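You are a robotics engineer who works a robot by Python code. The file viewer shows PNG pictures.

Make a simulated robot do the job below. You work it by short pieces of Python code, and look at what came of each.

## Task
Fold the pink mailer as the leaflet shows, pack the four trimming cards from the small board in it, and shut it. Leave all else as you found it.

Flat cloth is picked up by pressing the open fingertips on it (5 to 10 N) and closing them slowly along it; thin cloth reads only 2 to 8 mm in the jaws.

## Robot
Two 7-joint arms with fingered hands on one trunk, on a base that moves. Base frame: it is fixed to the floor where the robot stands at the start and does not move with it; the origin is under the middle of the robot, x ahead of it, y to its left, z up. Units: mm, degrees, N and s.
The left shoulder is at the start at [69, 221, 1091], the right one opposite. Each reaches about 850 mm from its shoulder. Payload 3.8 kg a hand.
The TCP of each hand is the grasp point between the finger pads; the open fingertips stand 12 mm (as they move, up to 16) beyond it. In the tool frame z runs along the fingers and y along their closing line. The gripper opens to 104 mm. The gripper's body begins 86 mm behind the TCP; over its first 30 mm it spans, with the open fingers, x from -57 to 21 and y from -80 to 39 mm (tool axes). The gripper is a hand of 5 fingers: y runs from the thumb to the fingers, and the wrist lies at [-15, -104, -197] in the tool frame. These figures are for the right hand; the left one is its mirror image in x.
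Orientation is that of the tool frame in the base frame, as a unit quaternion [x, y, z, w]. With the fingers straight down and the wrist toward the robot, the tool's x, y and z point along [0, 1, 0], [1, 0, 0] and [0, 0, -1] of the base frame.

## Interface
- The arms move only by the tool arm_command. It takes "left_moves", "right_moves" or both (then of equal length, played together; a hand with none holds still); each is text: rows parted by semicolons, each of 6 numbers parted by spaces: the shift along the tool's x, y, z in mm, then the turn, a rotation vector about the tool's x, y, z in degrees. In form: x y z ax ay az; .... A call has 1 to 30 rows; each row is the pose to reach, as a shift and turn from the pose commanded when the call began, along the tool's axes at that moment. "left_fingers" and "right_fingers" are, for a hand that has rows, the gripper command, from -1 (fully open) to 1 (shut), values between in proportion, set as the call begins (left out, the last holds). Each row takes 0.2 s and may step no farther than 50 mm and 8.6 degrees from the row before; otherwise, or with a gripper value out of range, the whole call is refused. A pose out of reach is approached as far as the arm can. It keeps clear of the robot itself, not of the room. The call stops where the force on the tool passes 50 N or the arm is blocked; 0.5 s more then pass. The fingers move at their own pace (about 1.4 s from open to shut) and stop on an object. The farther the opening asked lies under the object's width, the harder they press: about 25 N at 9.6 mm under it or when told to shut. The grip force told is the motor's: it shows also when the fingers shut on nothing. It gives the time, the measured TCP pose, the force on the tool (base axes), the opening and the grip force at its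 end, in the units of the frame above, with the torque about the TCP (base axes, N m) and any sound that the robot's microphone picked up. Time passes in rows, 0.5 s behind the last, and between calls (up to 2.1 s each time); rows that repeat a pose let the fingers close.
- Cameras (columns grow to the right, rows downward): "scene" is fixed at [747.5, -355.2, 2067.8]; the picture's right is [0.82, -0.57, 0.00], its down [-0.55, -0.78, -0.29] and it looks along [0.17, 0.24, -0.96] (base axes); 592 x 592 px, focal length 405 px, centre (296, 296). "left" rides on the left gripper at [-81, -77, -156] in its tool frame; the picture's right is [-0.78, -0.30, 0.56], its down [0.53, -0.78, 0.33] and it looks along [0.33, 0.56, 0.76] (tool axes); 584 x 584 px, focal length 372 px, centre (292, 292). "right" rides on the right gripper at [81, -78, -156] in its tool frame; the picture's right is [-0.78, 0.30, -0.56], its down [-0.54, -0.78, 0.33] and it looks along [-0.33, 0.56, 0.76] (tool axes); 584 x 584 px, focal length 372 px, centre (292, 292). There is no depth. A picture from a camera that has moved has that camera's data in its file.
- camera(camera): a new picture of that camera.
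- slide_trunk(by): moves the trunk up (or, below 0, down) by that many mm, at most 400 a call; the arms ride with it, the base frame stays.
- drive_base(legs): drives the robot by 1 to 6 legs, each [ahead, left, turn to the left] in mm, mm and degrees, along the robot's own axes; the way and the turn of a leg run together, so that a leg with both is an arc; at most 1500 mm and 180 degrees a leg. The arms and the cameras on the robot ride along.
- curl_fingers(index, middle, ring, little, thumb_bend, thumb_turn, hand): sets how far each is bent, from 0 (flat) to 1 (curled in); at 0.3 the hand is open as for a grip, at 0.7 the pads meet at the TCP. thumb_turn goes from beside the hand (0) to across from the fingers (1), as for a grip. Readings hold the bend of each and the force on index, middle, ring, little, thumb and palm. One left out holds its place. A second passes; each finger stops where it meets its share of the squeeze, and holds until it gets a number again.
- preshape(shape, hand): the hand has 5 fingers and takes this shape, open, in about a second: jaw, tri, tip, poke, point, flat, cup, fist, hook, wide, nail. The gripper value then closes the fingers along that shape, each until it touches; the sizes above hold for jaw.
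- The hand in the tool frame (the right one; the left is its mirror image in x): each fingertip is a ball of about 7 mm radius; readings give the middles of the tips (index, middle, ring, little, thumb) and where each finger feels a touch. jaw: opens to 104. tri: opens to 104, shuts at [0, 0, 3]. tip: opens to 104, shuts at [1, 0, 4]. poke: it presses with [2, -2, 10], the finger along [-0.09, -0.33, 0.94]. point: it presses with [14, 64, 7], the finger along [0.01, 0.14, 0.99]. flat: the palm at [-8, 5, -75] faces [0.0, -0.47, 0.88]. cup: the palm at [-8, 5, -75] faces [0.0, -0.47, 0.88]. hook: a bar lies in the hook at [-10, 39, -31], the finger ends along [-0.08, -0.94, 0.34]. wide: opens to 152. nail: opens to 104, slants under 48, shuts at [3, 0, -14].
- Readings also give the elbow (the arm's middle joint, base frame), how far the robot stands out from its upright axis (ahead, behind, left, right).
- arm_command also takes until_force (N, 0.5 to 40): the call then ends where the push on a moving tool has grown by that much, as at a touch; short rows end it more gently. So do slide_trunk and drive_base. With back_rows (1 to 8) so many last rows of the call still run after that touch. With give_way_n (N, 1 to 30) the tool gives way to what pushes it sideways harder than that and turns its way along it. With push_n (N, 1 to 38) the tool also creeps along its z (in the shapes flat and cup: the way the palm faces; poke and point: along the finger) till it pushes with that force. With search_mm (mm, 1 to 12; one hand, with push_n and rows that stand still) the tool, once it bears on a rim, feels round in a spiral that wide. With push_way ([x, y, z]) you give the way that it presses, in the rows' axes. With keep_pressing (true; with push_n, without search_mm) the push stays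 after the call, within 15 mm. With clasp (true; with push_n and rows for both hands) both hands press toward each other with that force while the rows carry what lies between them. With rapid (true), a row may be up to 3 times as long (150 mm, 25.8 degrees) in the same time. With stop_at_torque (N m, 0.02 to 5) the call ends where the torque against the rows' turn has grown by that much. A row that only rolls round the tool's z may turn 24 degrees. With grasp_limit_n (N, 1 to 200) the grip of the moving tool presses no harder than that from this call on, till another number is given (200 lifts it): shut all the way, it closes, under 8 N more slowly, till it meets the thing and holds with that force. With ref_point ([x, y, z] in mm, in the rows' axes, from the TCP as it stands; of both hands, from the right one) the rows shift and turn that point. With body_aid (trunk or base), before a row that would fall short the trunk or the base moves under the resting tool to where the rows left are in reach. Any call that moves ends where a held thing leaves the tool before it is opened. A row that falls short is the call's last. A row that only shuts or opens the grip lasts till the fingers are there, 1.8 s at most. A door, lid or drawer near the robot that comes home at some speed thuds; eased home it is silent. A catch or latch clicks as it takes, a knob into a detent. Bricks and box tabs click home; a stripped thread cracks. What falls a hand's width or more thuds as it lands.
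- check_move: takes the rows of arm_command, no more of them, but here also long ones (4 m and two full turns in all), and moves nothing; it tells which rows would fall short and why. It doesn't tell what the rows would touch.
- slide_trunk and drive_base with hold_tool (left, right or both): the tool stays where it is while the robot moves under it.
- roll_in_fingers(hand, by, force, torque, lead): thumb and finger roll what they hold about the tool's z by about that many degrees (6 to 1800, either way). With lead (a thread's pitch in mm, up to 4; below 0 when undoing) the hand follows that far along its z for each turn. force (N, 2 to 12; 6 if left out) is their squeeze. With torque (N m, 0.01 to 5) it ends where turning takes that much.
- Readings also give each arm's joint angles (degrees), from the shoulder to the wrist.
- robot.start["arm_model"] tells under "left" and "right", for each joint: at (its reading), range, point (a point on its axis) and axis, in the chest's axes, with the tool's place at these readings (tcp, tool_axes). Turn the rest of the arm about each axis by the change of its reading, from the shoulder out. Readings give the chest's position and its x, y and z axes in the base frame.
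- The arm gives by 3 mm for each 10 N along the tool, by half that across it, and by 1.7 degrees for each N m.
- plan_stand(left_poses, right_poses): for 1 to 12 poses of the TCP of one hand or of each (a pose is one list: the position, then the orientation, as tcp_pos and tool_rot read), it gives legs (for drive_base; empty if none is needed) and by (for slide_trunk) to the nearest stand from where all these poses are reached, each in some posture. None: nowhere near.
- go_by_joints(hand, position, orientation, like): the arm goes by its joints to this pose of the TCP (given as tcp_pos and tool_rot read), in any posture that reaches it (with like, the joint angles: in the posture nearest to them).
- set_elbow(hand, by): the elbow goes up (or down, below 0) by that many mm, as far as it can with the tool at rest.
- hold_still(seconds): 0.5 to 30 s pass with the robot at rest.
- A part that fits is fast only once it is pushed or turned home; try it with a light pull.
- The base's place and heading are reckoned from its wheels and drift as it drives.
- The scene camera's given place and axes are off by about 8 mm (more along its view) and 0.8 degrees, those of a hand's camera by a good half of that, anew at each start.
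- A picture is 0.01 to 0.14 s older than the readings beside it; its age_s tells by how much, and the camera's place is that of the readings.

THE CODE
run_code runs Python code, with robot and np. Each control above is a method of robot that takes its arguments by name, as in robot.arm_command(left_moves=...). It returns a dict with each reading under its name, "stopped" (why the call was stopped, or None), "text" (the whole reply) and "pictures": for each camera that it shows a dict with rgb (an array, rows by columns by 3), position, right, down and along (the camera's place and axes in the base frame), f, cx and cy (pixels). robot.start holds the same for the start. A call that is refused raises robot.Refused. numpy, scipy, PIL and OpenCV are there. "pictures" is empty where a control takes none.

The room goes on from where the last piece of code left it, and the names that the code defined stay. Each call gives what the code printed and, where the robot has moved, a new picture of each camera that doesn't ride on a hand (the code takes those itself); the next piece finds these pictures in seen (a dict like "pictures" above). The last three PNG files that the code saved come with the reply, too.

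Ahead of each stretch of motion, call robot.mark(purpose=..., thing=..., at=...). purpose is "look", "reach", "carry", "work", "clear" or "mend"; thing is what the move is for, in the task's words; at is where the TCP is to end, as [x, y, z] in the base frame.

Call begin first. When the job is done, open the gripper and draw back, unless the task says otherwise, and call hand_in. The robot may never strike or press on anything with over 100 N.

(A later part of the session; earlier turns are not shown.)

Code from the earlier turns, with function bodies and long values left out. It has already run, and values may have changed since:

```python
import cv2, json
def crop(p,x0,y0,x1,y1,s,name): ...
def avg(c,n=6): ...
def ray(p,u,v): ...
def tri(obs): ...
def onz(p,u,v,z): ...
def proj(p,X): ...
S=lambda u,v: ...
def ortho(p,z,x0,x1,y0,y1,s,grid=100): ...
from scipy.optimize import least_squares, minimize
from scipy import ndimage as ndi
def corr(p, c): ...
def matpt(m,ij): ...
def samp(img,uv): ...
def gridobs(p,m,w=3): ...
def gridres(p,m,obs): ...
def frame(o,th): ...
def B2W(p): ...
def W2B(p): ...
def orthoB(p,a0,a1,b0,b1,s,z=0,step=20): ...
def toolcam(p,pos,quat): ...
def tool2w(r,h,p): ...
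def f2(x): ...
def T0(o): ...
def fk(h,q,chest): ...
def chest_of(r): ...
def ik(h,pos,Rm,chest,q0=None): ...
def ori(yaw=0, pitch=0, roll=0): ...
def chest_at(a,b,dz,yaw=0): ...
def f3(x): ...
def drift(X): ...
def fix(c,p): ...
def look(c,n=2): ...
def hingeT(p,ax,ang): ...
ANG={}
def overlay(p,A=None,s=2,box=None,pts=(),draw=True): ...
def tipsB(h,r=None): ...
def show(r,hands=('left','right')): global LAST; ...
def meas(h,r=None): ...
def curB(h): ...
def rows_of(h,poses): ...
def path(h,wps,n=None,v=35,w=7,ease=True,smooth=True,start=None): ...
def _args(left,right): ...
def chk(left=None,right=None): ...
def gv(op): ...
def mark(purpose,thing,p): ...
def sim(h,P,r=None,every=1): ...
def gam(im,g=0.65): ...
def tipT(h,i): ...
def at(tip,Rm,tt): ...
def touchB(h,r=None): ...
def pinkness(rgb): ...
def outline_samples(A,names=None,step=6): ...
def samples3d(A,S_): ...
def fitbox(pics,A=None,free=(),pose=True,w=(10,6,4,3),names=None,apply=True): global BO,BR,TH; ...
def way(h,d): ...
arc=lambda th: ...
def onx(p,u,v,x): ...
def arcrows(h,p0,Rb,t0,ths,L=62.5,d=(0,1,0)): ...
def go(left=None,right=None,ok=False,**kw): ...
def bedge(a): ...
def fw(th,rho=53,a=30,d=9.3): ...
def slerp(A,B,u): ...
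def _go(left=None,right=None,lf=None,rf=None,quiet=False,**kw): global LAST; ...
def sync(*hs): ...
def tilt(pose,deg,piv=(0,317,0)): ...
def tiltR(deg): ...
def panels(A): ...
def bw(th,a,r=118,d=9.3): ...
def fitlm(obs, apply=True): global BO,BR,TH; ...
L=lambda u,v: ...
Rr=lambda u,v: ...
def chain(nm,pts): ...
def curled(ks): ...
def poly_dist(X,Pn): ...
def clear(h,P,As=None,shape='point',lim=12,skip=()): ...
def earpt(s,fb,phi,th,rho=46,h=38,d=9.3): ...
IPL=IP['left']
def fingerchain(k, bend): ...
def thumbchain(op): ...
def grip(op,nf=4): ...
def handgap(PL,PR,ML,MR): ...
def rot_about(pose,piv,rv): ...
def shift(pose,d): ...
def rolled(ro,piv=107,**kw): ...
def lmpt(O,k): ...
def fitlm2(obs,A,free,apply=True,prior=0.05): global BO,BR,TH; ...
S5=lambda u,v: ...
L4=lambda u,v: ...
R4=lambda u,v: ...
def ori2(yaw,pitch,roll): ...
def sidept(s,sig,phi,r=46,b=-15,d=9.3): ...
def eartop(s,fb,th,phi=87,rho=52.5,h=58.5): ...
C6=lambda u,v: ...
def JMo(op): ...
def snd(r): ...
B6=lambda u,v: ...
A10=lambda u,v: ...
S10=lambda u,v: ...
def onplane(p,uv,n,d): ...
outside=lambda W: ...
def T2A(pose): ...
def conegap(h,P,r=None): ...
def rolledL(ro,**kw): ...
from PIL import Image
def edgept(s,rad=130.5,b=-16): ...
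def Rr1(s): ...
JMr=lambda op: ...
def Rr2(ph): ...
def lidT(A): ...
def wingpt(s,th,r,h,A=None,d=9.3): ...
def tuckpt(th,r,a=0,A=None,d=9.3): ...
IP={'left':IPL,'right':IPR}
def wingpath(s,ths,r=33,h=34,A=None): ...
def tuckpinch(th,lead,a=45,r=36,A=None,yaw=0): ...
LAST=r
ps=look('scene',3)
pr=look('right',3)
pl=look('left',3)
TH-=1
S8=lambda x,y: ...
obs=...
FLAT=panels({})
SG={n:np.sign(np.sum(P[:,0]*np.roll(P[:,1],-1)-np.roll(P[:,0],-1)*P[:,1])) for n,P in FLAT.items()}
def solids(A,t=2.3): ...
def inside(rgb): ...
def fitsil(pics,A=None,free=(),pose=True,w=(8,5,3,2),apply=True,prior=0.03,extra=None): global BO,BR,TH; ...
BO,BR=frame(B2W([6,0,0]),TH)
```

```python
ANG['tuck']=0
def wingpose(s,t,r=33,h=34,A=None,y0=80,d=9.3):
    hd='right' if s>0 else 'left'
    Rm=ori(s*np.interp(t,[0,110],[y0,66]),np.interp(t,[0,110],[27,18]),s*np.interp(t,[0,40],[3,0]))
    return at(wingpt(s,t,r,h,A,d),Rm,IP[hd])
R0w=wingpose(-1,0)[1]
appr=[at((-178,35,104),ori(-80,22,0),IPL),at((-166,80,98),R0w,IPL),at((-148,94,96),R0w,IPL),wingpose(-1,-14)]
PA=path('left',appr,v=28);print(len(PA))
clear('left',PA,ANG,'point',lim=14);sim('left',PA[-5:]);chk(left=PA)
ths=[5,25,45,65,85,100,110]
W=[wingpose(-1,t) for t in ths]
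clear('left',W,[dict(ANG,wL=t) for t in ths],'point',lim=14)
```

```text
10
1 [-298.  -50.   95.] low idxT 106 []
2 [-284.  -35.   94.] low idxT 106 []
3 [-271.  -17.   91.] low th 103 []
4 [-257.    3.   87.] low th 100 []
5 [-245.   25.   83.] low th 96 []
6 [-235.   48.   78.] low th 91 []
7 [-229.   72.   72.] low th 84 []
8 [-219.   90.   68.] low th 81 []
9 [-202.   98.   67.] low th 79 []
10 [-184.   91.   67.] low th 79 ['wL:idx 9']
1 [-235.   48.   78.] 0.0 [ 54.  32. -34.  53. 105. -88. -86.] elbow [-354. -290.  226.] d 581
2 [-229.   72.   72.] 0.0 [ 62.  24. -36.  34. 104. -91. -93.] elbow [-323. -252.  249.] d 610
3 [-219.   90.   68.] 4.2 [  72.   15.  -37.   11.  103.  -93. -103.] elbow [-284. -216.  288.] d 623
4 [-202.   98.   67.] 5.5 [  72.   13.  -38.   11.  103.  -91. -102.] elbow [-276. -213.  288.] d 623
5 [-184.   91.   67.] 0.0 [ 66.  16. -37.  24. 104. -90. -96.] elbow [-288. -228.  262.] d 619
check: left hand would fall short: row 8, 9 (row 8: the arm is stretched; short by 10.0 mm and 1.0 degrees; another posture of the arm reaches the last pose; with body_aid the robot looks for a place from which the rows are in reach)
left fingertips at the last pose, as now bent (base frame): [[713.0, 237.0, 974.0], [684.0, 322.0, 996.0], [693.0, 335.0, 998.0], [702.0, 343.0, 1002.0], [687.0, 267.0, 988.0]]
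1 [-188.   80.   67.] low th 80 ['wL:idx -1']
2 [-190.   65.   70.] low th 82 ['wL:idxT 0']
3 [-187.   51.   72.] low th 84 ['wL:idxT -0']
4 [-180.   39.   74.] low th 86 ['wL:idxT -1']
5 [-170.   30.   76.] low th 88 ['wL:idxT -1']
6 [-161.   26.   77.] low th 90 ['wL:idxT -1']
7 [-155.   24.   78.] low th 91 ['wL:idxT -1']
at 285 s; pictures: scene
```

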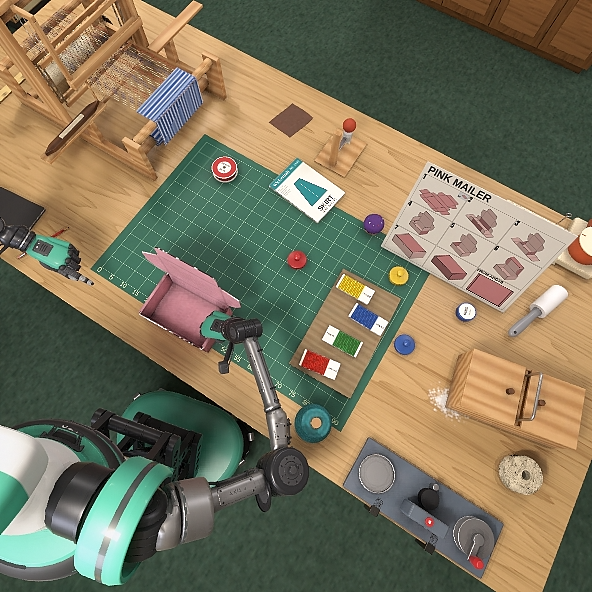

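```python
def wingpose(s,t,r=33,h=34,A=None,y0=68,d=9.3):
    hd='right' if s>0 else 'left'
    Rm=ori(s*np.interp(t,[0,110],[y0,62]),np.interp(t,[0,110],[24,18]),s*np.interp(t,[0,40],[2,0]))
    return at(wingpt(s,t,r,h,A,d),Rm,IP[hd])
R0w=wingpose(-1,0)[1]
appr=[at((-180,30,104),ori(-72,20,0),IPL),at((-165,78,98),R0w,IPL),at((-148,94,96),R0w,IPL),wingpose(-1,-20)]
PA=path('left',appr,v=28);print(len(PA))
clear('left',PA[4:],ANG,'point',lim=14);sim('left',PA[-5:]);chk(left=PA)
ths=[-2,25,45,65,85,100,110]
W=[wingpose(-1,t) for t in ths]
clear('left',W,[dict(ANG,wL=max(t,5)) for t in ths],'point',lim=14)
```

```text
9
1 [-239.   29.   82.] low th 94 []
2 [-231.   54.   75.] low th 88 []
3 [-220.   75.   71.] low th 84 []
4 [-203.   86.   70.] low th 83 []
5 [-183.   81.   70.] low th 82 ['wL:idx 4']
1 [-239.   29.   82.] 0.0 [ 44.  40. -32.  72. 104. -78. -74.] elbow [-383. -337.  212.] d 538
2 [-231.   54.   75.] 0.0 [ 47.  35. -33.  64. 104. -77. -76.] elbow [-366. -316.  212.] d 558
3 [-220.   75.   71.] 0.0 [ 50.  31. -33.  57. 104. -77. -77.] elbow [-351. -297.  214.] d 573
4 [-203.   86.   70.] 0.0 [ 52.  29. -34.  55. 103. -76. -77.] elbow [-341. -287.  216.] d 577
5 [-183.   81.   70.] 0.0 [ 50.  29. -35.  60. 102. -73. -74.] elbow [-340. -293.  208.] d 567
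check: every row is in reach
left fingertips at the last pose, as now bent (base frame): [[716.0, 237.0, 974.0], [670.0, 312.0, 1001.0], [676.0, 326.0, 1004.0], [683.0, 337.0, 1008.0], [685.0, 259.0, 990.0]]
1 [-188.   72.   70.] low th 83 ['wL:idx -3']
2 [-190.   54.   72.] low th 85 ['wL:idx -0']
3 [-186.   42.   74.] low th 86 ['wL:idxT 0']
4 [-179.   31.   75.] low th 88 ['wL:idxT -0']
5 [-169.   24.   77.] low th 89 ['wL:idxT -1']
6 [-160.   21.   78.] low th 90 ['wL:idxT -1']
7 [-154.   20.   78.] low th 91 ['wL:idxT -1']
at 285 s; pictures: scene
```

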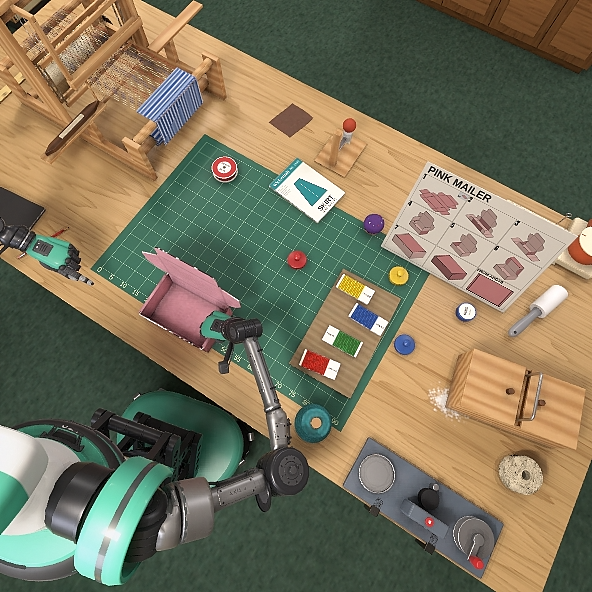

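```python
Y0=74
R0w=wingpose(-1,0,y0=Y0)[1]
appr=[at((-180,30,104),ori(-76,20,0),IPL),at((-165,76,98),R0w,IPL),at((-148,92,96),R0w,IPL),wingpose(-1,-16,y0=Y0)]
PA=path('left',appr,v=28)
cR=curB('right');PR=path('right',[shift(cR,[0,0,-7.5])],n=4)
chk(left=PA)
mark('reach','left lid wing of the pink mailer',PA[-1][0])
r=go(left=PA,right=PR)
mark('work','left lid wing of the pink mailer',wingpose(-1,110,y0=Y0)[0])
P=path('left',[wingpose(-1,t,y0=Y0) for t in (5,25,48)],v=9,w=4)
r=go(left=P);show(r);print(touchB('left'),touchB('right'))
ps=look('scene',3);pr=look('right',3);pl=look('left',3)
A1=dict(ANG,wL=48)
Image.fromarray(overlay(ps,A1,s=8,box=(100,220,290,380))).save('a.png')
Image.fromarray(np.hstack([overlay(pl,A1,s=1.6),overlay(pr,A1,s=1.6)])).save('h.png')
```

```text
check: every row is in reach
left fingertips at the last pose, as now bent (base frame): [[714.0, 238.0, 974.0], [676.0, 317.0, 1001.0], [684.0, 331.0, 1004.0], [692.0, 340.0, 1008.0], [685.0, 263.0, 990.0]]
t 287.6 stopped: None
  > left joints allow a turn about the tool's z of: [10.0, -210.0]
  > right joints allow a turn about the tool's z of: [140.0, -140.0]
  > right_touch: [[5.7, 18.2, 4.0], [-9.8, 16.3, 2.5], [-26.0, 14.0, 0.5], -, [0.0, 8.4, 2.0]]
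 left: tcp [-186.2   87.3   69.6] ypr [-73.9  23.9  -2.1] F [-0.4 -0.5 -0.1] open 0.0 ff [0.1, 0.0, 0.1, 0.0, 0.0, 0.0] elbow [-321. -264.  226.] q [ 57.  24. -37.  47. 103. -80. -82.]
 right: tcp [118.1 -22.3  12.2] ypr [96.8 -1.2  0.1] F [ 1.6 -1.2 10.2] open 13.8 ff [11.8, 4.7, 2.2, 0.0, 21.1, 0.1] elbow [ 443. -231.  224.] q [ 41.  52. -51. 101.  89. -67. -54.]
t 290.1 stopped: None
  > left joints allow a turn about the tool's z of: [110.0, -220.0]
  > right_touch: [[5.5, 18.4, 2.8], [-10.8, 16.2, 3.2], [-26.2, 14.1, -0.2], -, [0.8, 8.2, 1.1]]
 left: tcp [-187.1   45.6   73.8] ypr [-68.8  21.4  -0.1] F [0.6 0.3 0.3] open 95.8 ff [0.0, 0.1, 0.1, 0.0, 0.0, 0.1] elbow [-370. -330.  199.] q [ 43.  36. -34.  75. 101. -71. -68.]
t 290.1 stopped: None
  > left joints allow a turn about the tool's z of: [110.0, -220.0]
  > right_touch: [[5.5, 18.4, 2.8], [-10.8, 16.2, 3.2], [-26.2, 14.1, -0.2], -, [0.8, 8.2, 1.1]]
 left: tcp [-187.1   45.6   73.8] ypr [-68.8  21.4  -0.1] F [0.6 0.3 0.3] open 95.8 ff [0.0, 0.1, 0.1, 0.0, 0.0, 0.1] elbow [-370. -330.  199.] q [ 43.  36. -34.  75. 101. -71. -68.]
 right: tcp [117.5 -22.5  12.2] ypr [96.8 -1.2  0.1] F [-0.2  0.9  9.5] open 13.3 ff [12.8, 5.6, 2.7, 0.0, 20.2, 0.0] elbow [ 443. -231.  224.] q [ 41.  52. -52. 101.  89. -67. -54.]
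None [[100.0, -30.1, 9.0], [100.2, -13.7, 8.7], [100.4, 1.9, 12.1], None, [109.5, -24.2, 10.9]]
at 290 s; pictures: scene, a.png, h.png
```

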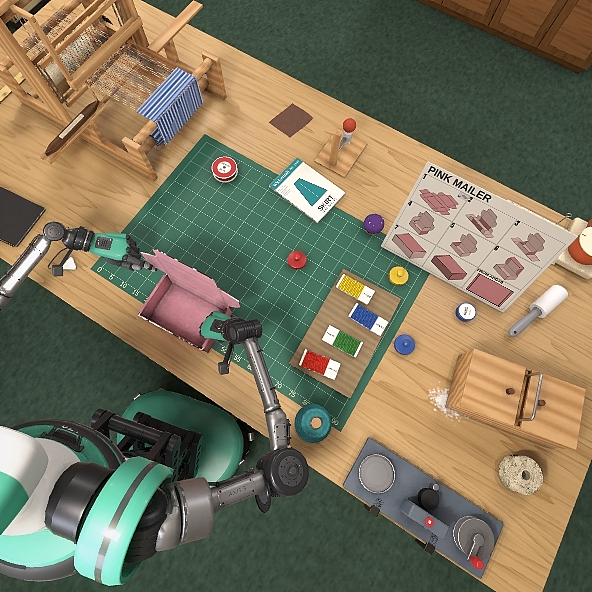

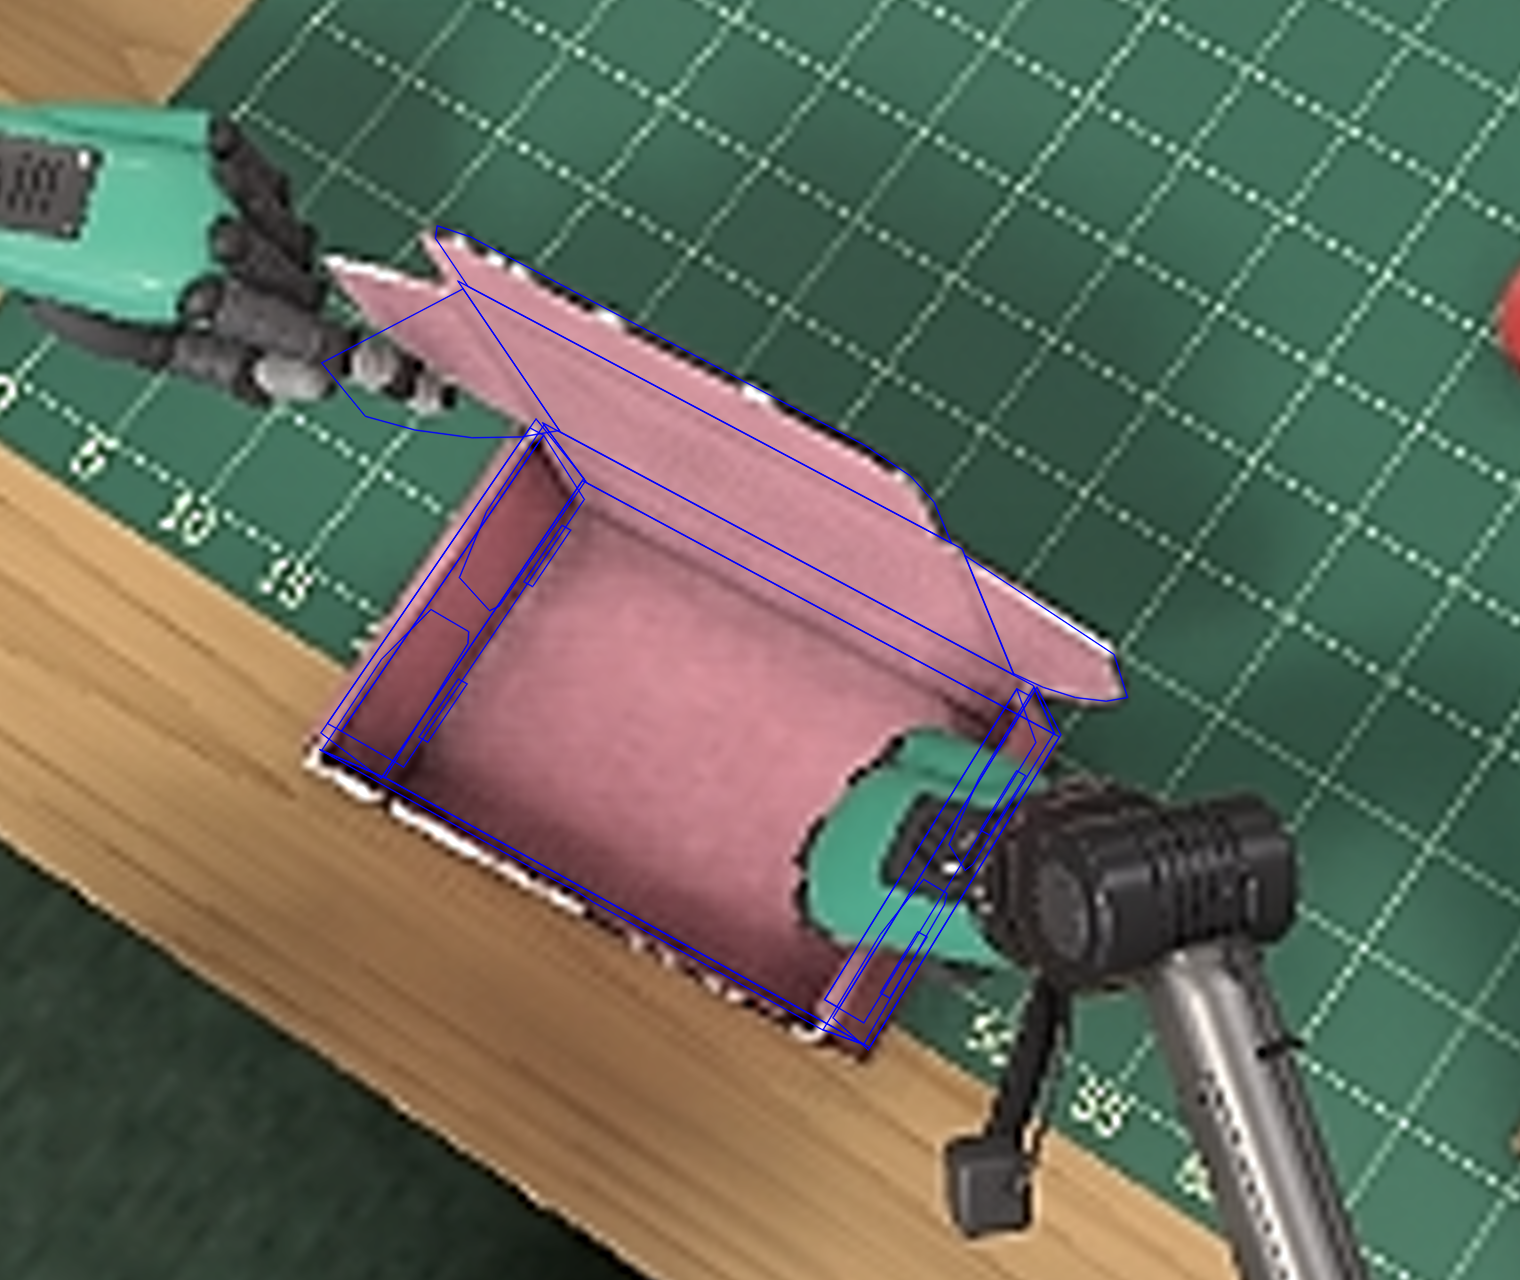

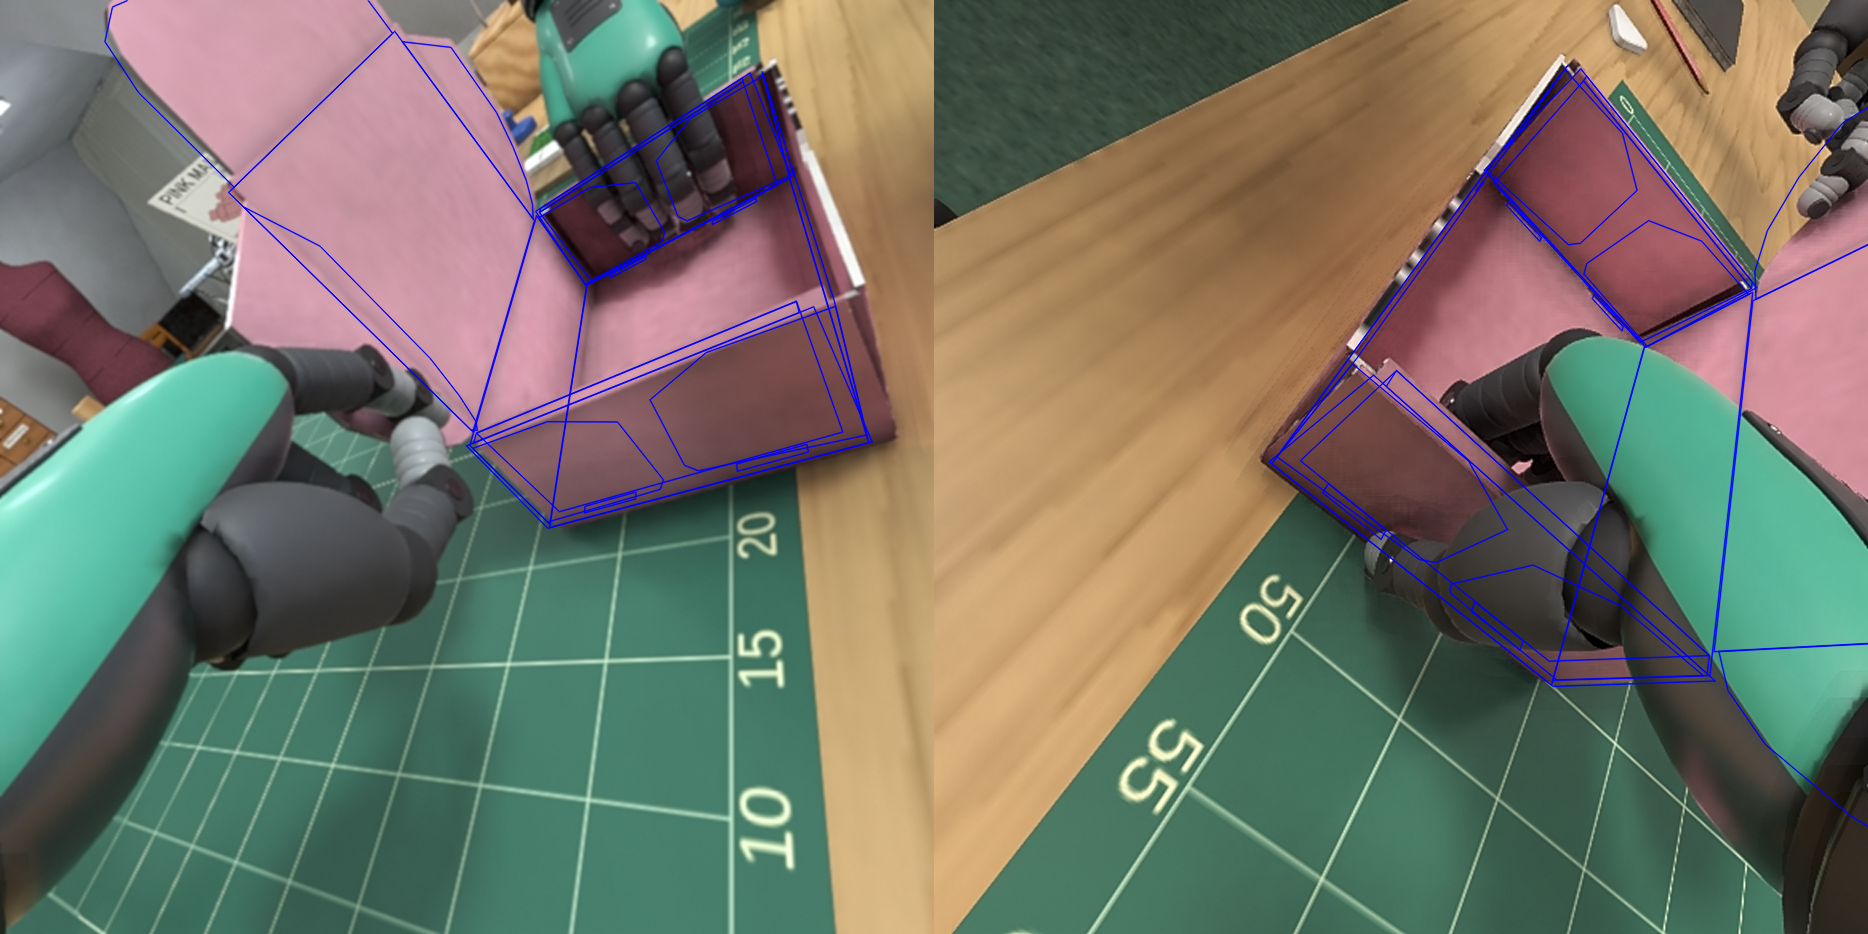

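```python
print(LAST['left_fingertips'],LAST['left_bend']);print(tipsB('left').round(1))
fitsil([ps,pr,pl],free=('back','lid','wR','wL','front'),w=(6,4,3,2))
print(tipsB('left').round(1),touchB('right'))
T=tool2w(LAST,'left',LAST['left_fingertips'])
Image.fromarray(overlay(ps,s=12,box=(110,225,200,300),pts=T)).save('a.png')
Image.fromarray(np.hstack([overlay(pl,s=1.6,pts=T),overlay(pr,s=1.6,pts=T)])).save('h.png')
```

```text
[[-14.2, 62.6, -0.3], [9.9, -7.0, -56.8], [25.2, -9.9, -62.2], [36.7, -10.5, -67.2], [-17.8, 31.1, -27.1]] [0.29, 1.0, 1.0, 1.0, 0.98, 0.87]
[[-127.7   53.4   96.9]
 [-216.1   45.   124.1]
 [-226.    57.6  128.1]
 [-232.3   67.4  132.5]
 [-162.9   35.9  110.4]]
sil [-0.2 -6.2  0.7] {'back': 86.4, 'lid': 2.0, 'wR': 2.1, 'wL': 0.7, 'front': 85.8} n [266, 68, 205] med 0.52
[[-126.8   61.1   96.9]
 [-215.2   53.8  124.1]
 [-224.9   66.5  128.1]
 [-231.2   76.4  132.5]
 [-162.1   44.   110.4]] [[99.9, -25.2, 9.0], [100.4, -8.7, 8.7], [100.7, 6.8, 12.1], None, [109.5, -19.4, 10.9]]
at 290 s; pictures: a.png, h.png
```

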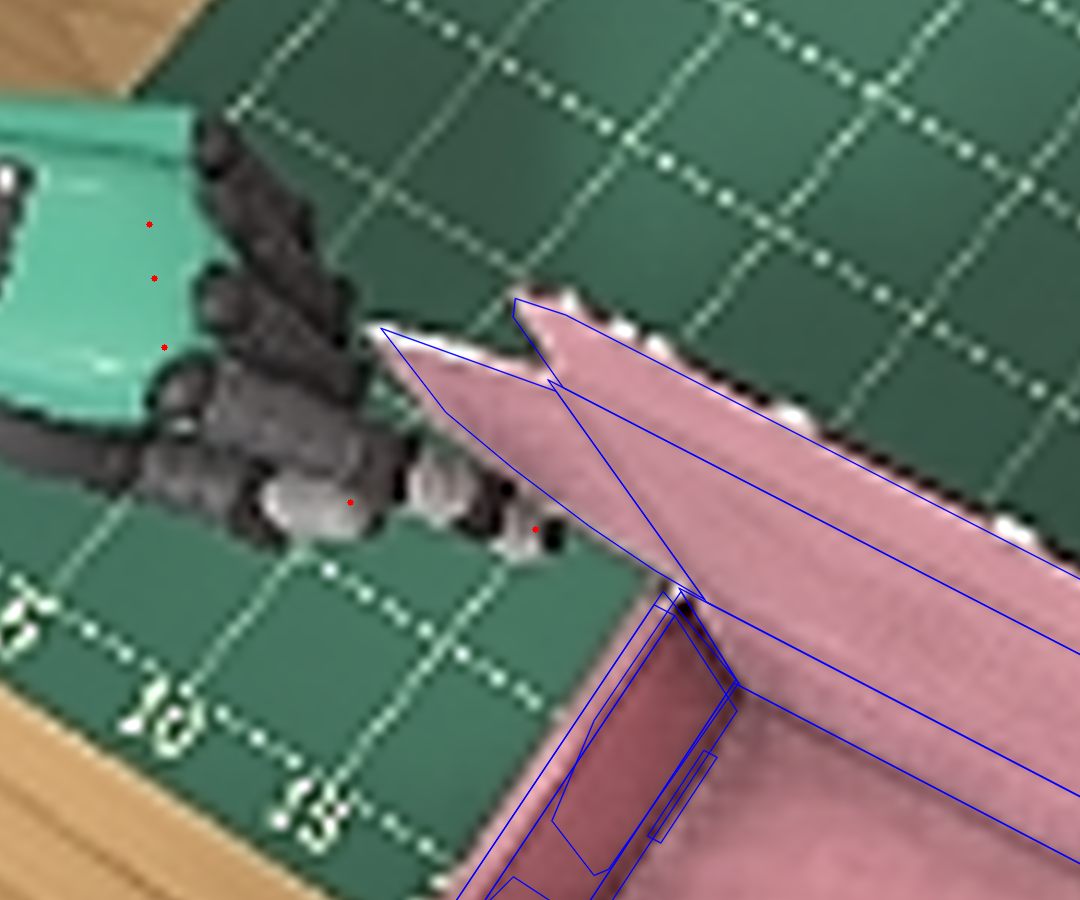

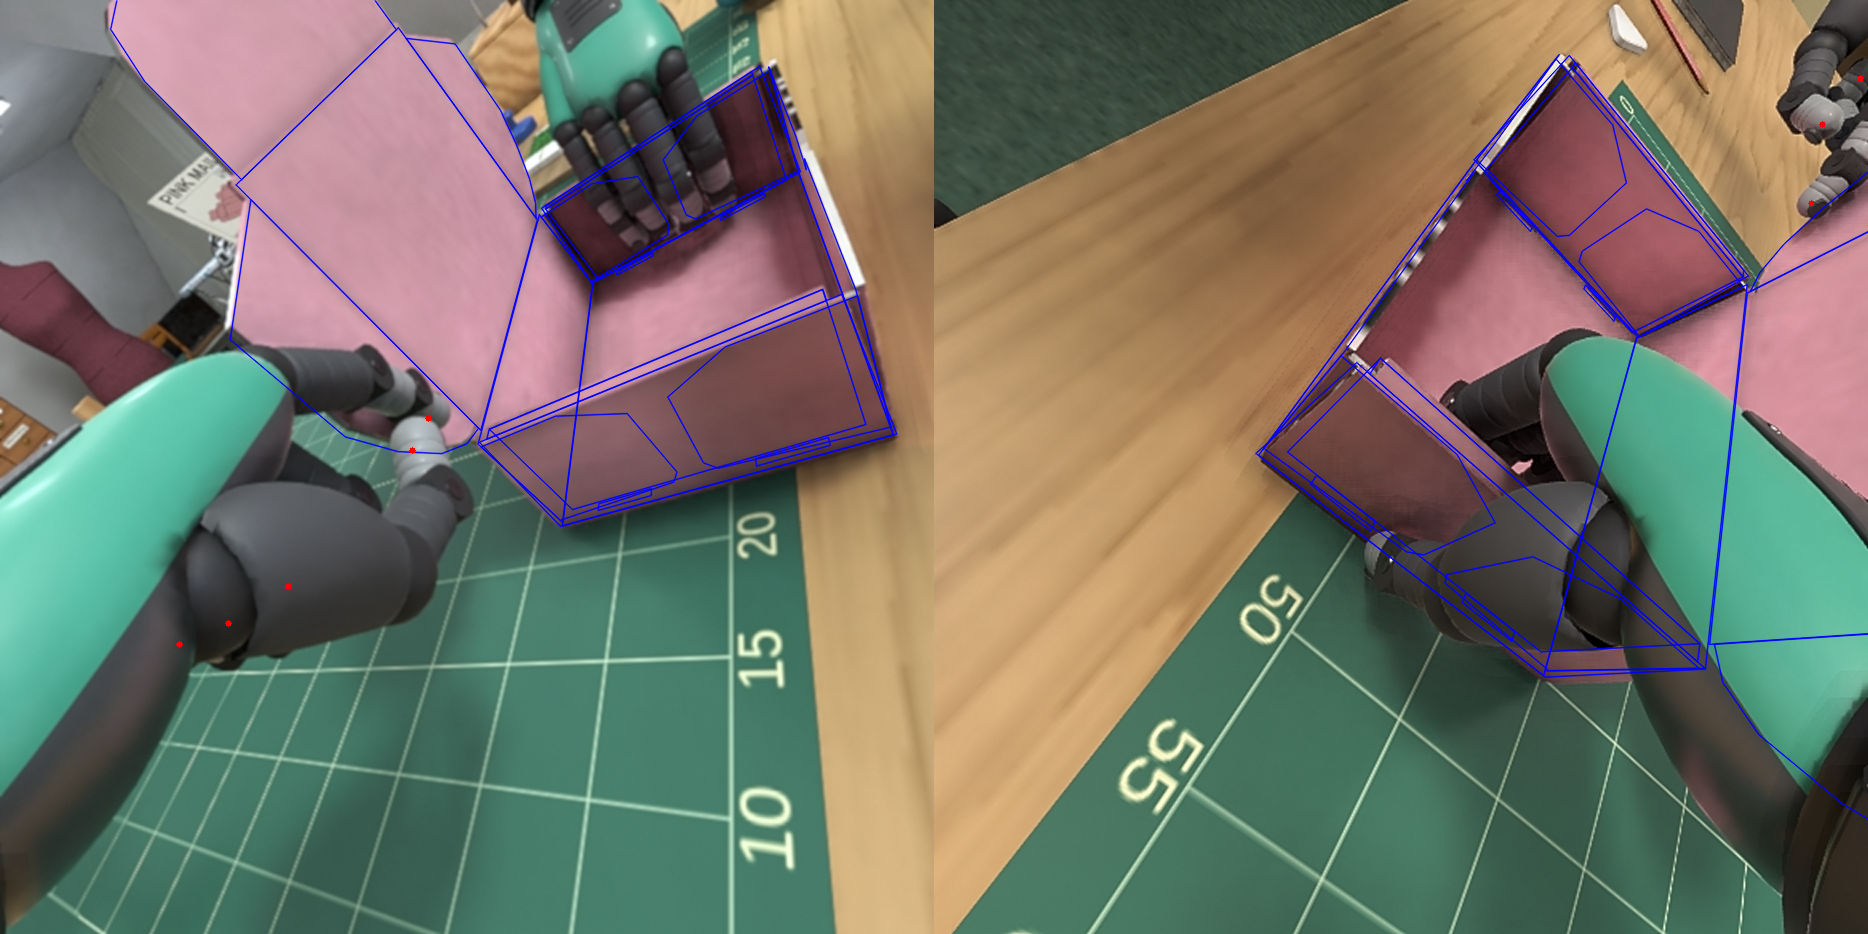

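```python
ANG['wL']=3
def wingpose(s,t,r=35,h=52,A=None,y0=80,d=9.3):
    hd='right' if s>0 else 'left'
    Rm=ori(s*np.interp(t,[0,110],[y0,62]),np.interp(t,[0,110],[36,26]),0)
    return at(wingpt(s,t,r,h,A,d),Rm,IP[hd])
R0w=wingpose(-1,0)[1]
appr=[at((-158,58,106),ori(-72,28,0),IPL),at((-170,74,113),ori(-78,34,0),IPL),at((-158,91,114),R0w,IPL),wingpose(-1,-15)]
PA=path('left',appr,v=16,w=5);print(len(PA))
clear('left',PA,ANG,'point',lim=14);sim('left',PA[-5:]);chk(left=PA)
ths=[0,25,45,65,85,100,110]
W=[wingpose(-1,t) for t in ths]
clear('left',W,[dict(ANG,wL=max(t,3)) for t in ths],'point',lim=14)
print([wingpt(-1,t,35,52).round() for t in [-15]+ths])
```

```text
9
1 [-198.   52.   75.] low th 87 ['wL:idxT 4']
2 [-209.   53.   76.] low th 88 ['wL:idxT 5']
3 [-217.   56.   77.] low th 88 ['wL:idxT 8']
4 [-223.   68.   78.] low th 89 ['wL:idxT 8']
5 [-223.   82.   78.] low th 87 ['wL:idxT 11']
6 [-214.   95.   77.] low th 85 []
7 [-204.   96.   77.] low th 85 ['wL:idx 12']
8 [-193.   96.   77.] low th 85 ['wL:idx 10']
9 [-181.   96.   77.] low th 85 ['wL:idx 7']
1 [-223.   82.   78.] 0.0 [ 57.  25. -30.  37. 110. -90. -95.] elbow [-330. -256.  231.] d 607
2 [-214.   95.   77.] 0.0 [  65.   19.  -31.   20.  108.  -93. -102.] elbow [-305. -226.  259.] d 621
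3 [-204.   96.   77.] 0.0 [  64.   18.  -31.   22.  109.  -92. -101.] elbow [-302. -226.  256.] d 620
4 [-193.   96.   77.] 0.0 [ 61.  19. -31.  28. 109. -90. -98.] elbow [-305. -233.  244.] d 616
5 [-181.   96.   77.] 0.0 [ 59.  19. -31.  33. 109. -88. -96.] elbow [-306. -239.  235.] d 612
check: every row is in reach
left fingertips at the last pose, as now bent (base frame): [[708.0, 237.0, 996.0], [674.0, 323.0, 1001.0], [683.0, 336.0, 1004.0], [691.0, 346.0, 1008.0], [680.0, 267.0, 999.0]]
1 [-185.   87.   77.] low th 85 ['wL:idx -1']
2 [-187.   67.   80.] low th 89 ['wL:idxT 0']
3 [-184.   52.   82.] low th 93 ['wL:idxT 0']
4 [-176.   39.   84.] low th 95 ['wL:idxT -0']
5 [-166.   29.   85.] low th 97 ['wL:idxT -0']
6 [-157.   24.   87.] low th 99 ['wL:idxT -1']
7 [-151.   23.   88.] low th 100 ['wL:idxT -1']
[array([-128.,   90.,  114.]), array([-132.,   82.,  114.]), array([-133.,   66.,  115.]), array([-128.,   54.,  115.]), array([-120.,   45.,  115.]), array([-109.,   38.,  115.]), array([-100.,   36.,  115.]), array([-94.,  36., 115.])]
at 290 s; pictures: scene
```

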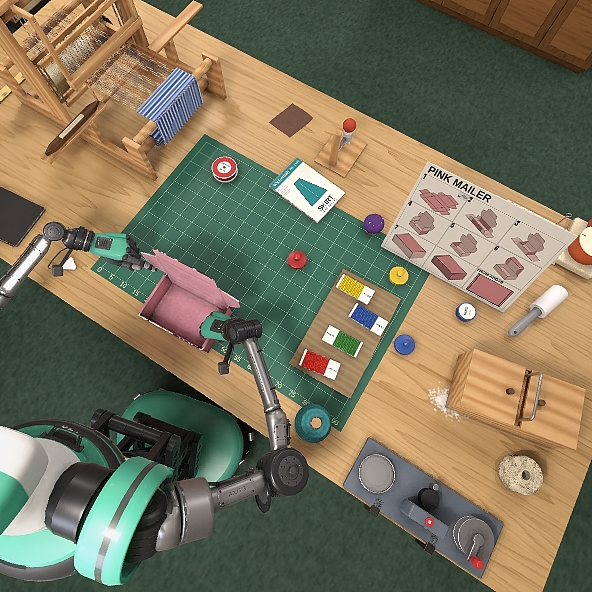

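```python
Y0=76
R0w=wingpose(-1,0,y0=Y0)[1]
appr=[at((-158,57,106),ori(-71,28,0),IPL),at((-172,73,113),ori(-75,34,0),IPL),at((-160,92,114),R0w,IPL),wingpose(-1,-16,y0=Y0)]
PA=path('left',appr,v=16,w=5)
cR=curB('right');PR=path('right',[shift(cR,[0,0,-4.5])],n=4)
chk(left=PA)
mark('mend','left lid wing of the pink mailer',PA[-1][0])
r=go(left=PA,right=PR)
print(tipsB('left').round(1),touchB('left'))
ps=look('scene',3);pr=look('right',3);pl=look('left',3)
T=tool2w(LAST,'left',LAST['left_fingertips'])
Image.fromarray(overlay(ps,s=12,box=(110,225,200,300),pts=T)).save('a.png')
Image.fromarray(np.hstack([overlay(pl,s=1.6,pts=T),overlay(pr,s=1.6,pts=T)])).save('h.png')
```

```text
check: every row is in reach
left fingertips at the last pose, as now bent (base frame): [[709.0, 237.0, 996.0], [669.0, 320.0, 1001.0], [677.0, 334.0, 1004.0], [684.0, 344.0, 1008.0], [679.0, 265.0, 999.0]]
t 292.4 stopped: None
  > left joints allow a turn about the tool's z of: [10.0, -220.0]
  > right joints allow a turn about the tool's z of: [140.0, -140.0]
  > right_touch: [[6.7, 19.1, 6.3], [-9.9, 16.3, 2.0], [-26.3, 14.0, -0.6], -, [0.3, 8.7, 1.9]]
 left: tcp [-181.8   95.    77.5] ypr [-76.   35.7  -0.2] F [ 0.8 -0.3 -1. ] open 95.8 ff [0.1, 0.0, 0.1, 0.0, 0.0, 0.0] elbow [-321. -257.  216.] q [ 53.  23. -29.  43. 109. -83. -91.]
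 right: tcp [117.6 -17.3  11.7] ypr [96.3 -0.6 -0.1] F [ 1.7 -0.3 16.8] open 13.8 ff [17.1, 4.6, 2.8, 0.1, 22.6, 0.1] elbow [ 440. -231.  227.] q [ 41.  52. -51. 101.  89. -67. -55.]
[[-129.3   93.5  114.3]
 [-221.9   95.3  119.5]
 [-231.   108.9  122.1]
 [-237.1  119.2  125.8]
 [-168.4   80.1  117.7]] None
at 292 s; pictures: scene, a.png, h.png
```

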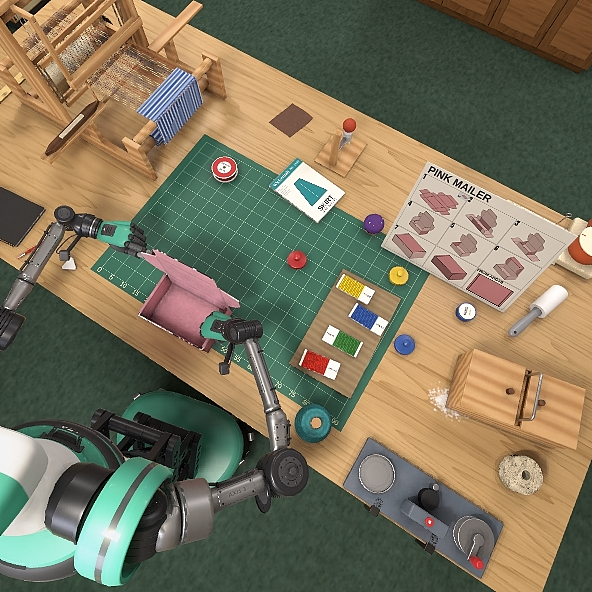

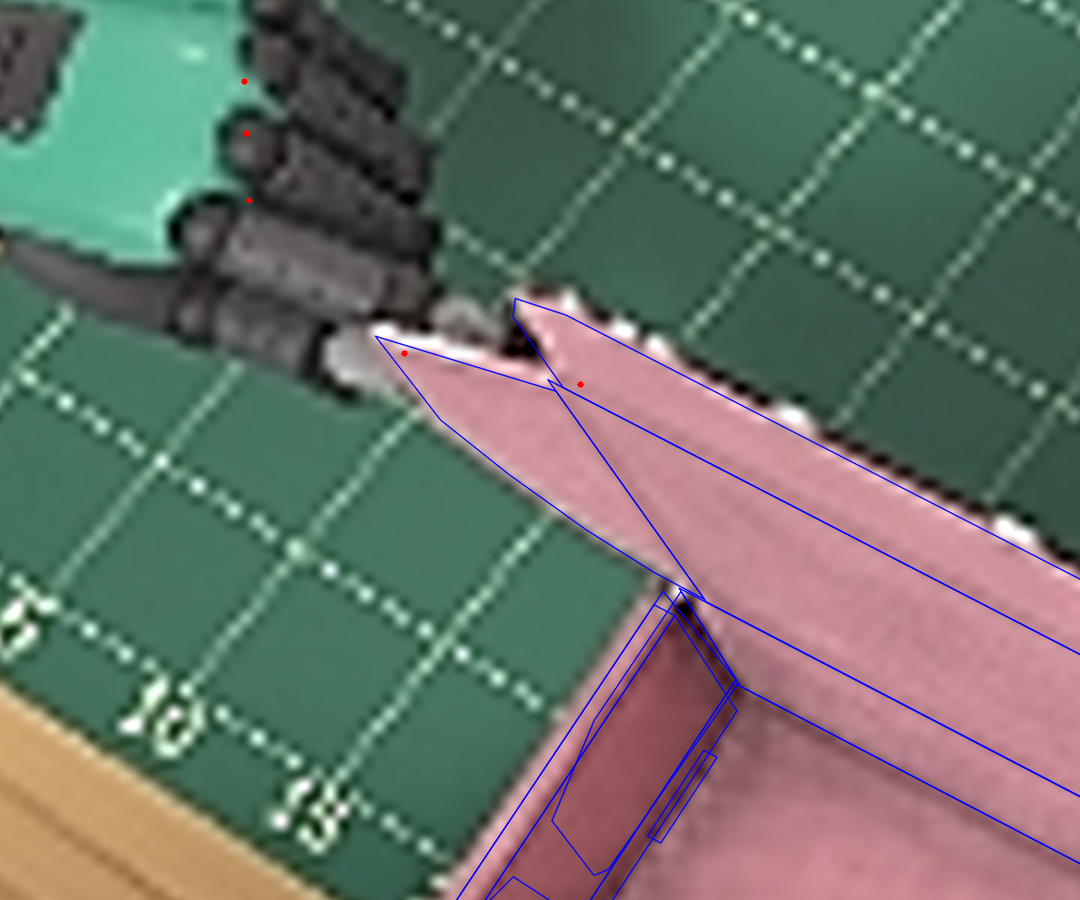

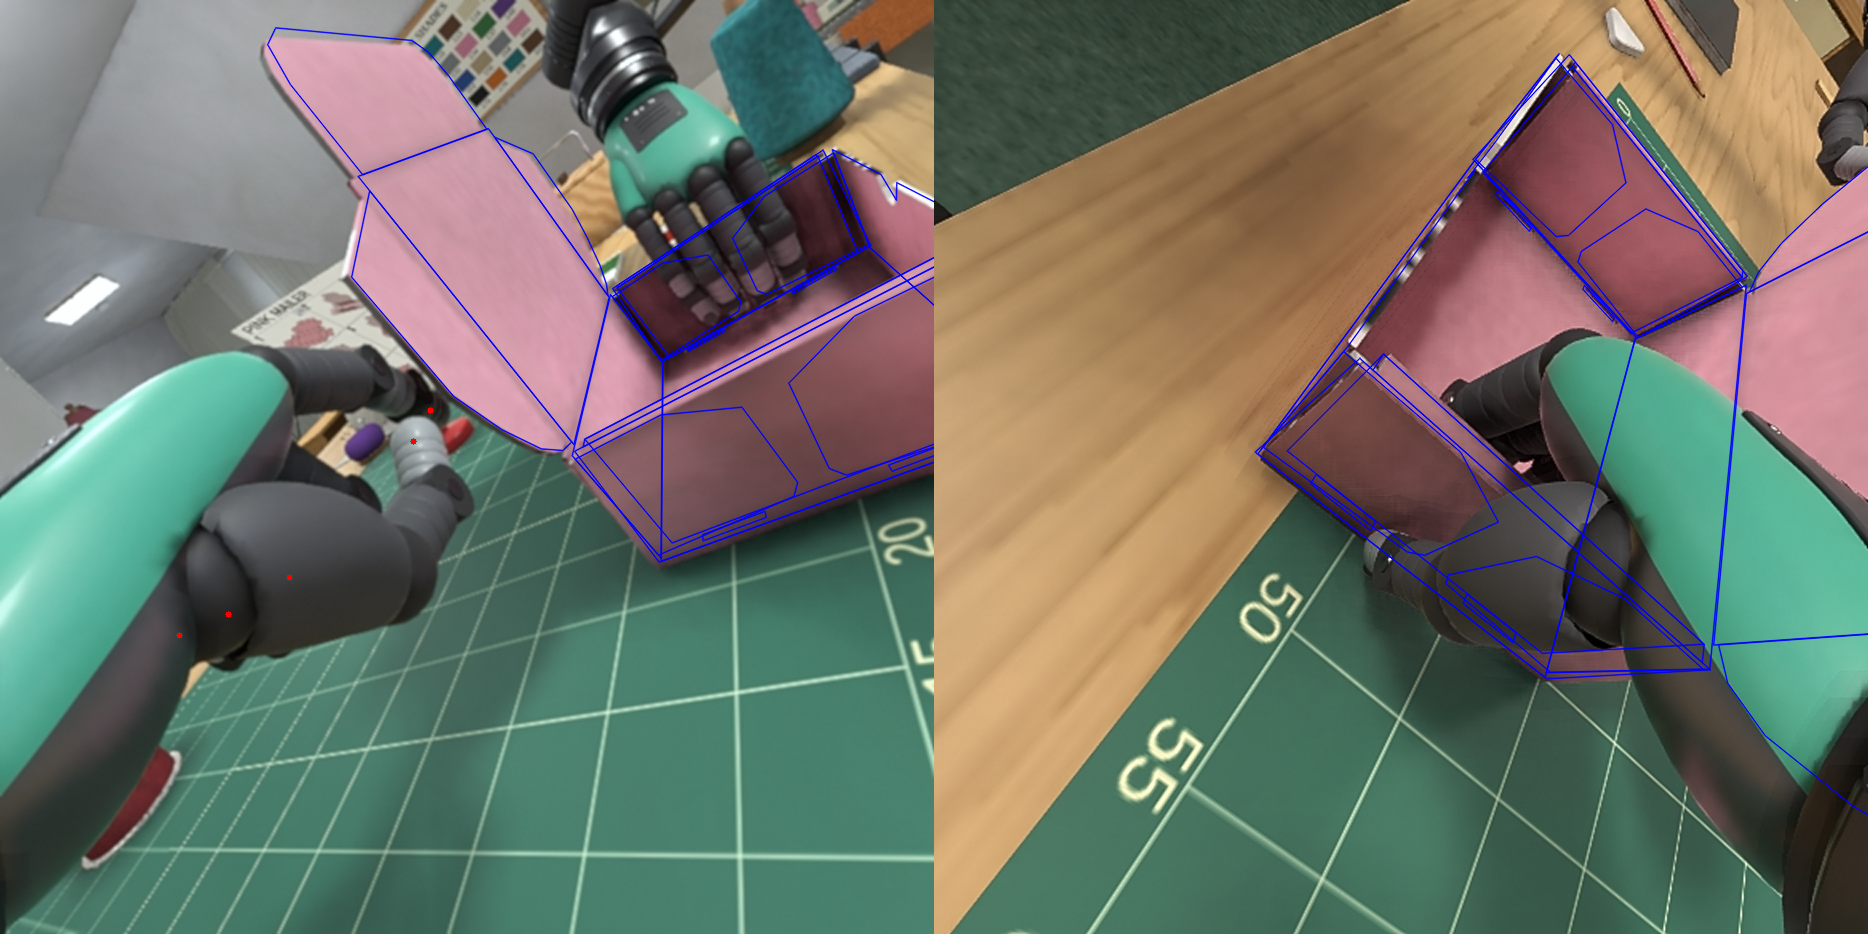

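```python
mark('work','left lid wing of the pink mailer',wingpose(-1,110,y0=Y0)[0])
P=path('left',[wingpose(-1,t,y0=Y0) for t in (5,20,36)],v=8,w=4)
r=go(left=P);show(r);print(touchB('left'),touchB('right'),tipsB('left')[0])
ps=look('scene',3);pr=look('right',3);pl=look('left',3)
A1=dict(ANG,wL=36)
Image.fromarray(overlay(ps,A1,s=8,box=(100,220,290,380))).save('a.png')
Image.fromarray(np.hstack([overlay(pl,A1,s=1.6),overlay(pr,A1,s=1.6)])).save('h.png')
```

```text
t 294.0 stopped: None
  > left joints allow a turn about the tool's z of: [90.0, -230.0]
  > left_touch: [[-19.0, 62.4, -0.2], -, -, -, -]
  > right_touch: [[8.4, 18.6, 5.8], [-9.2, 16.0, 3.0], [-27.1, 14.8, 0.0], -, [0.3, 8.1, 1.7]]
 left: tcp [-186.3   57.8   81.8] ypr [-71.4  33.   -0.4] F [-2.2  1.8  0. ] open 95.8 ff [1.8, 0.1, 0.0, 0.0, 0.0, 0.1] elbow [-362. -315.  188.] q [ 42.  33. -29.  68. 111. -74. -79.]
t 294.0 stopped: None
  > left joints allow a turn about the tool's z of: [90.0, -230.0]
  > left_touch: [[-19.0, 62.4, -0.2], -, -, -, -]
  > right_touch: [[8.4, 18.6, 5.8], [-9.2, 16.0, 3.0], [-27.1, 14.8, 0.0], -, [0.3, 8.1, 1.7]]
 left: tcp [-186.3   57.8   81.8] ypr [-71.4  33.   -0.4] F [-2.2  1.8  0. ] open 95.8 ff [1.8, 0.1, 0.0, 0.0, 0.0, 0.1] elbow [-362. -315.  188.] q [ 42.  33. -29.  68. 111. -74. -79.]
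 right: tcp [116.9 -17.2  12.9] ypr [96.3 -0.4  0.1] F [ 1.8 -0.4 17.6] open 13.8 ff [17.9, 4.9, 3.4, 0.0, 22.3, 0.1] elbow [ 442. -231.  221.] q [ 41.  52. -51. 101.  90. -67. -55.]
[[-130.8, 56.5, 116.0], None, None, None, None] [[99.4, -27.6, 7.0], [100.0, -9.8, 9.8], [99.3, 8.1, 12.7], None, [108.9, -18.4, 11.1]] [-133.     62.9   115.36]
at 294 s; pictures: scene, a.png, h.png
```

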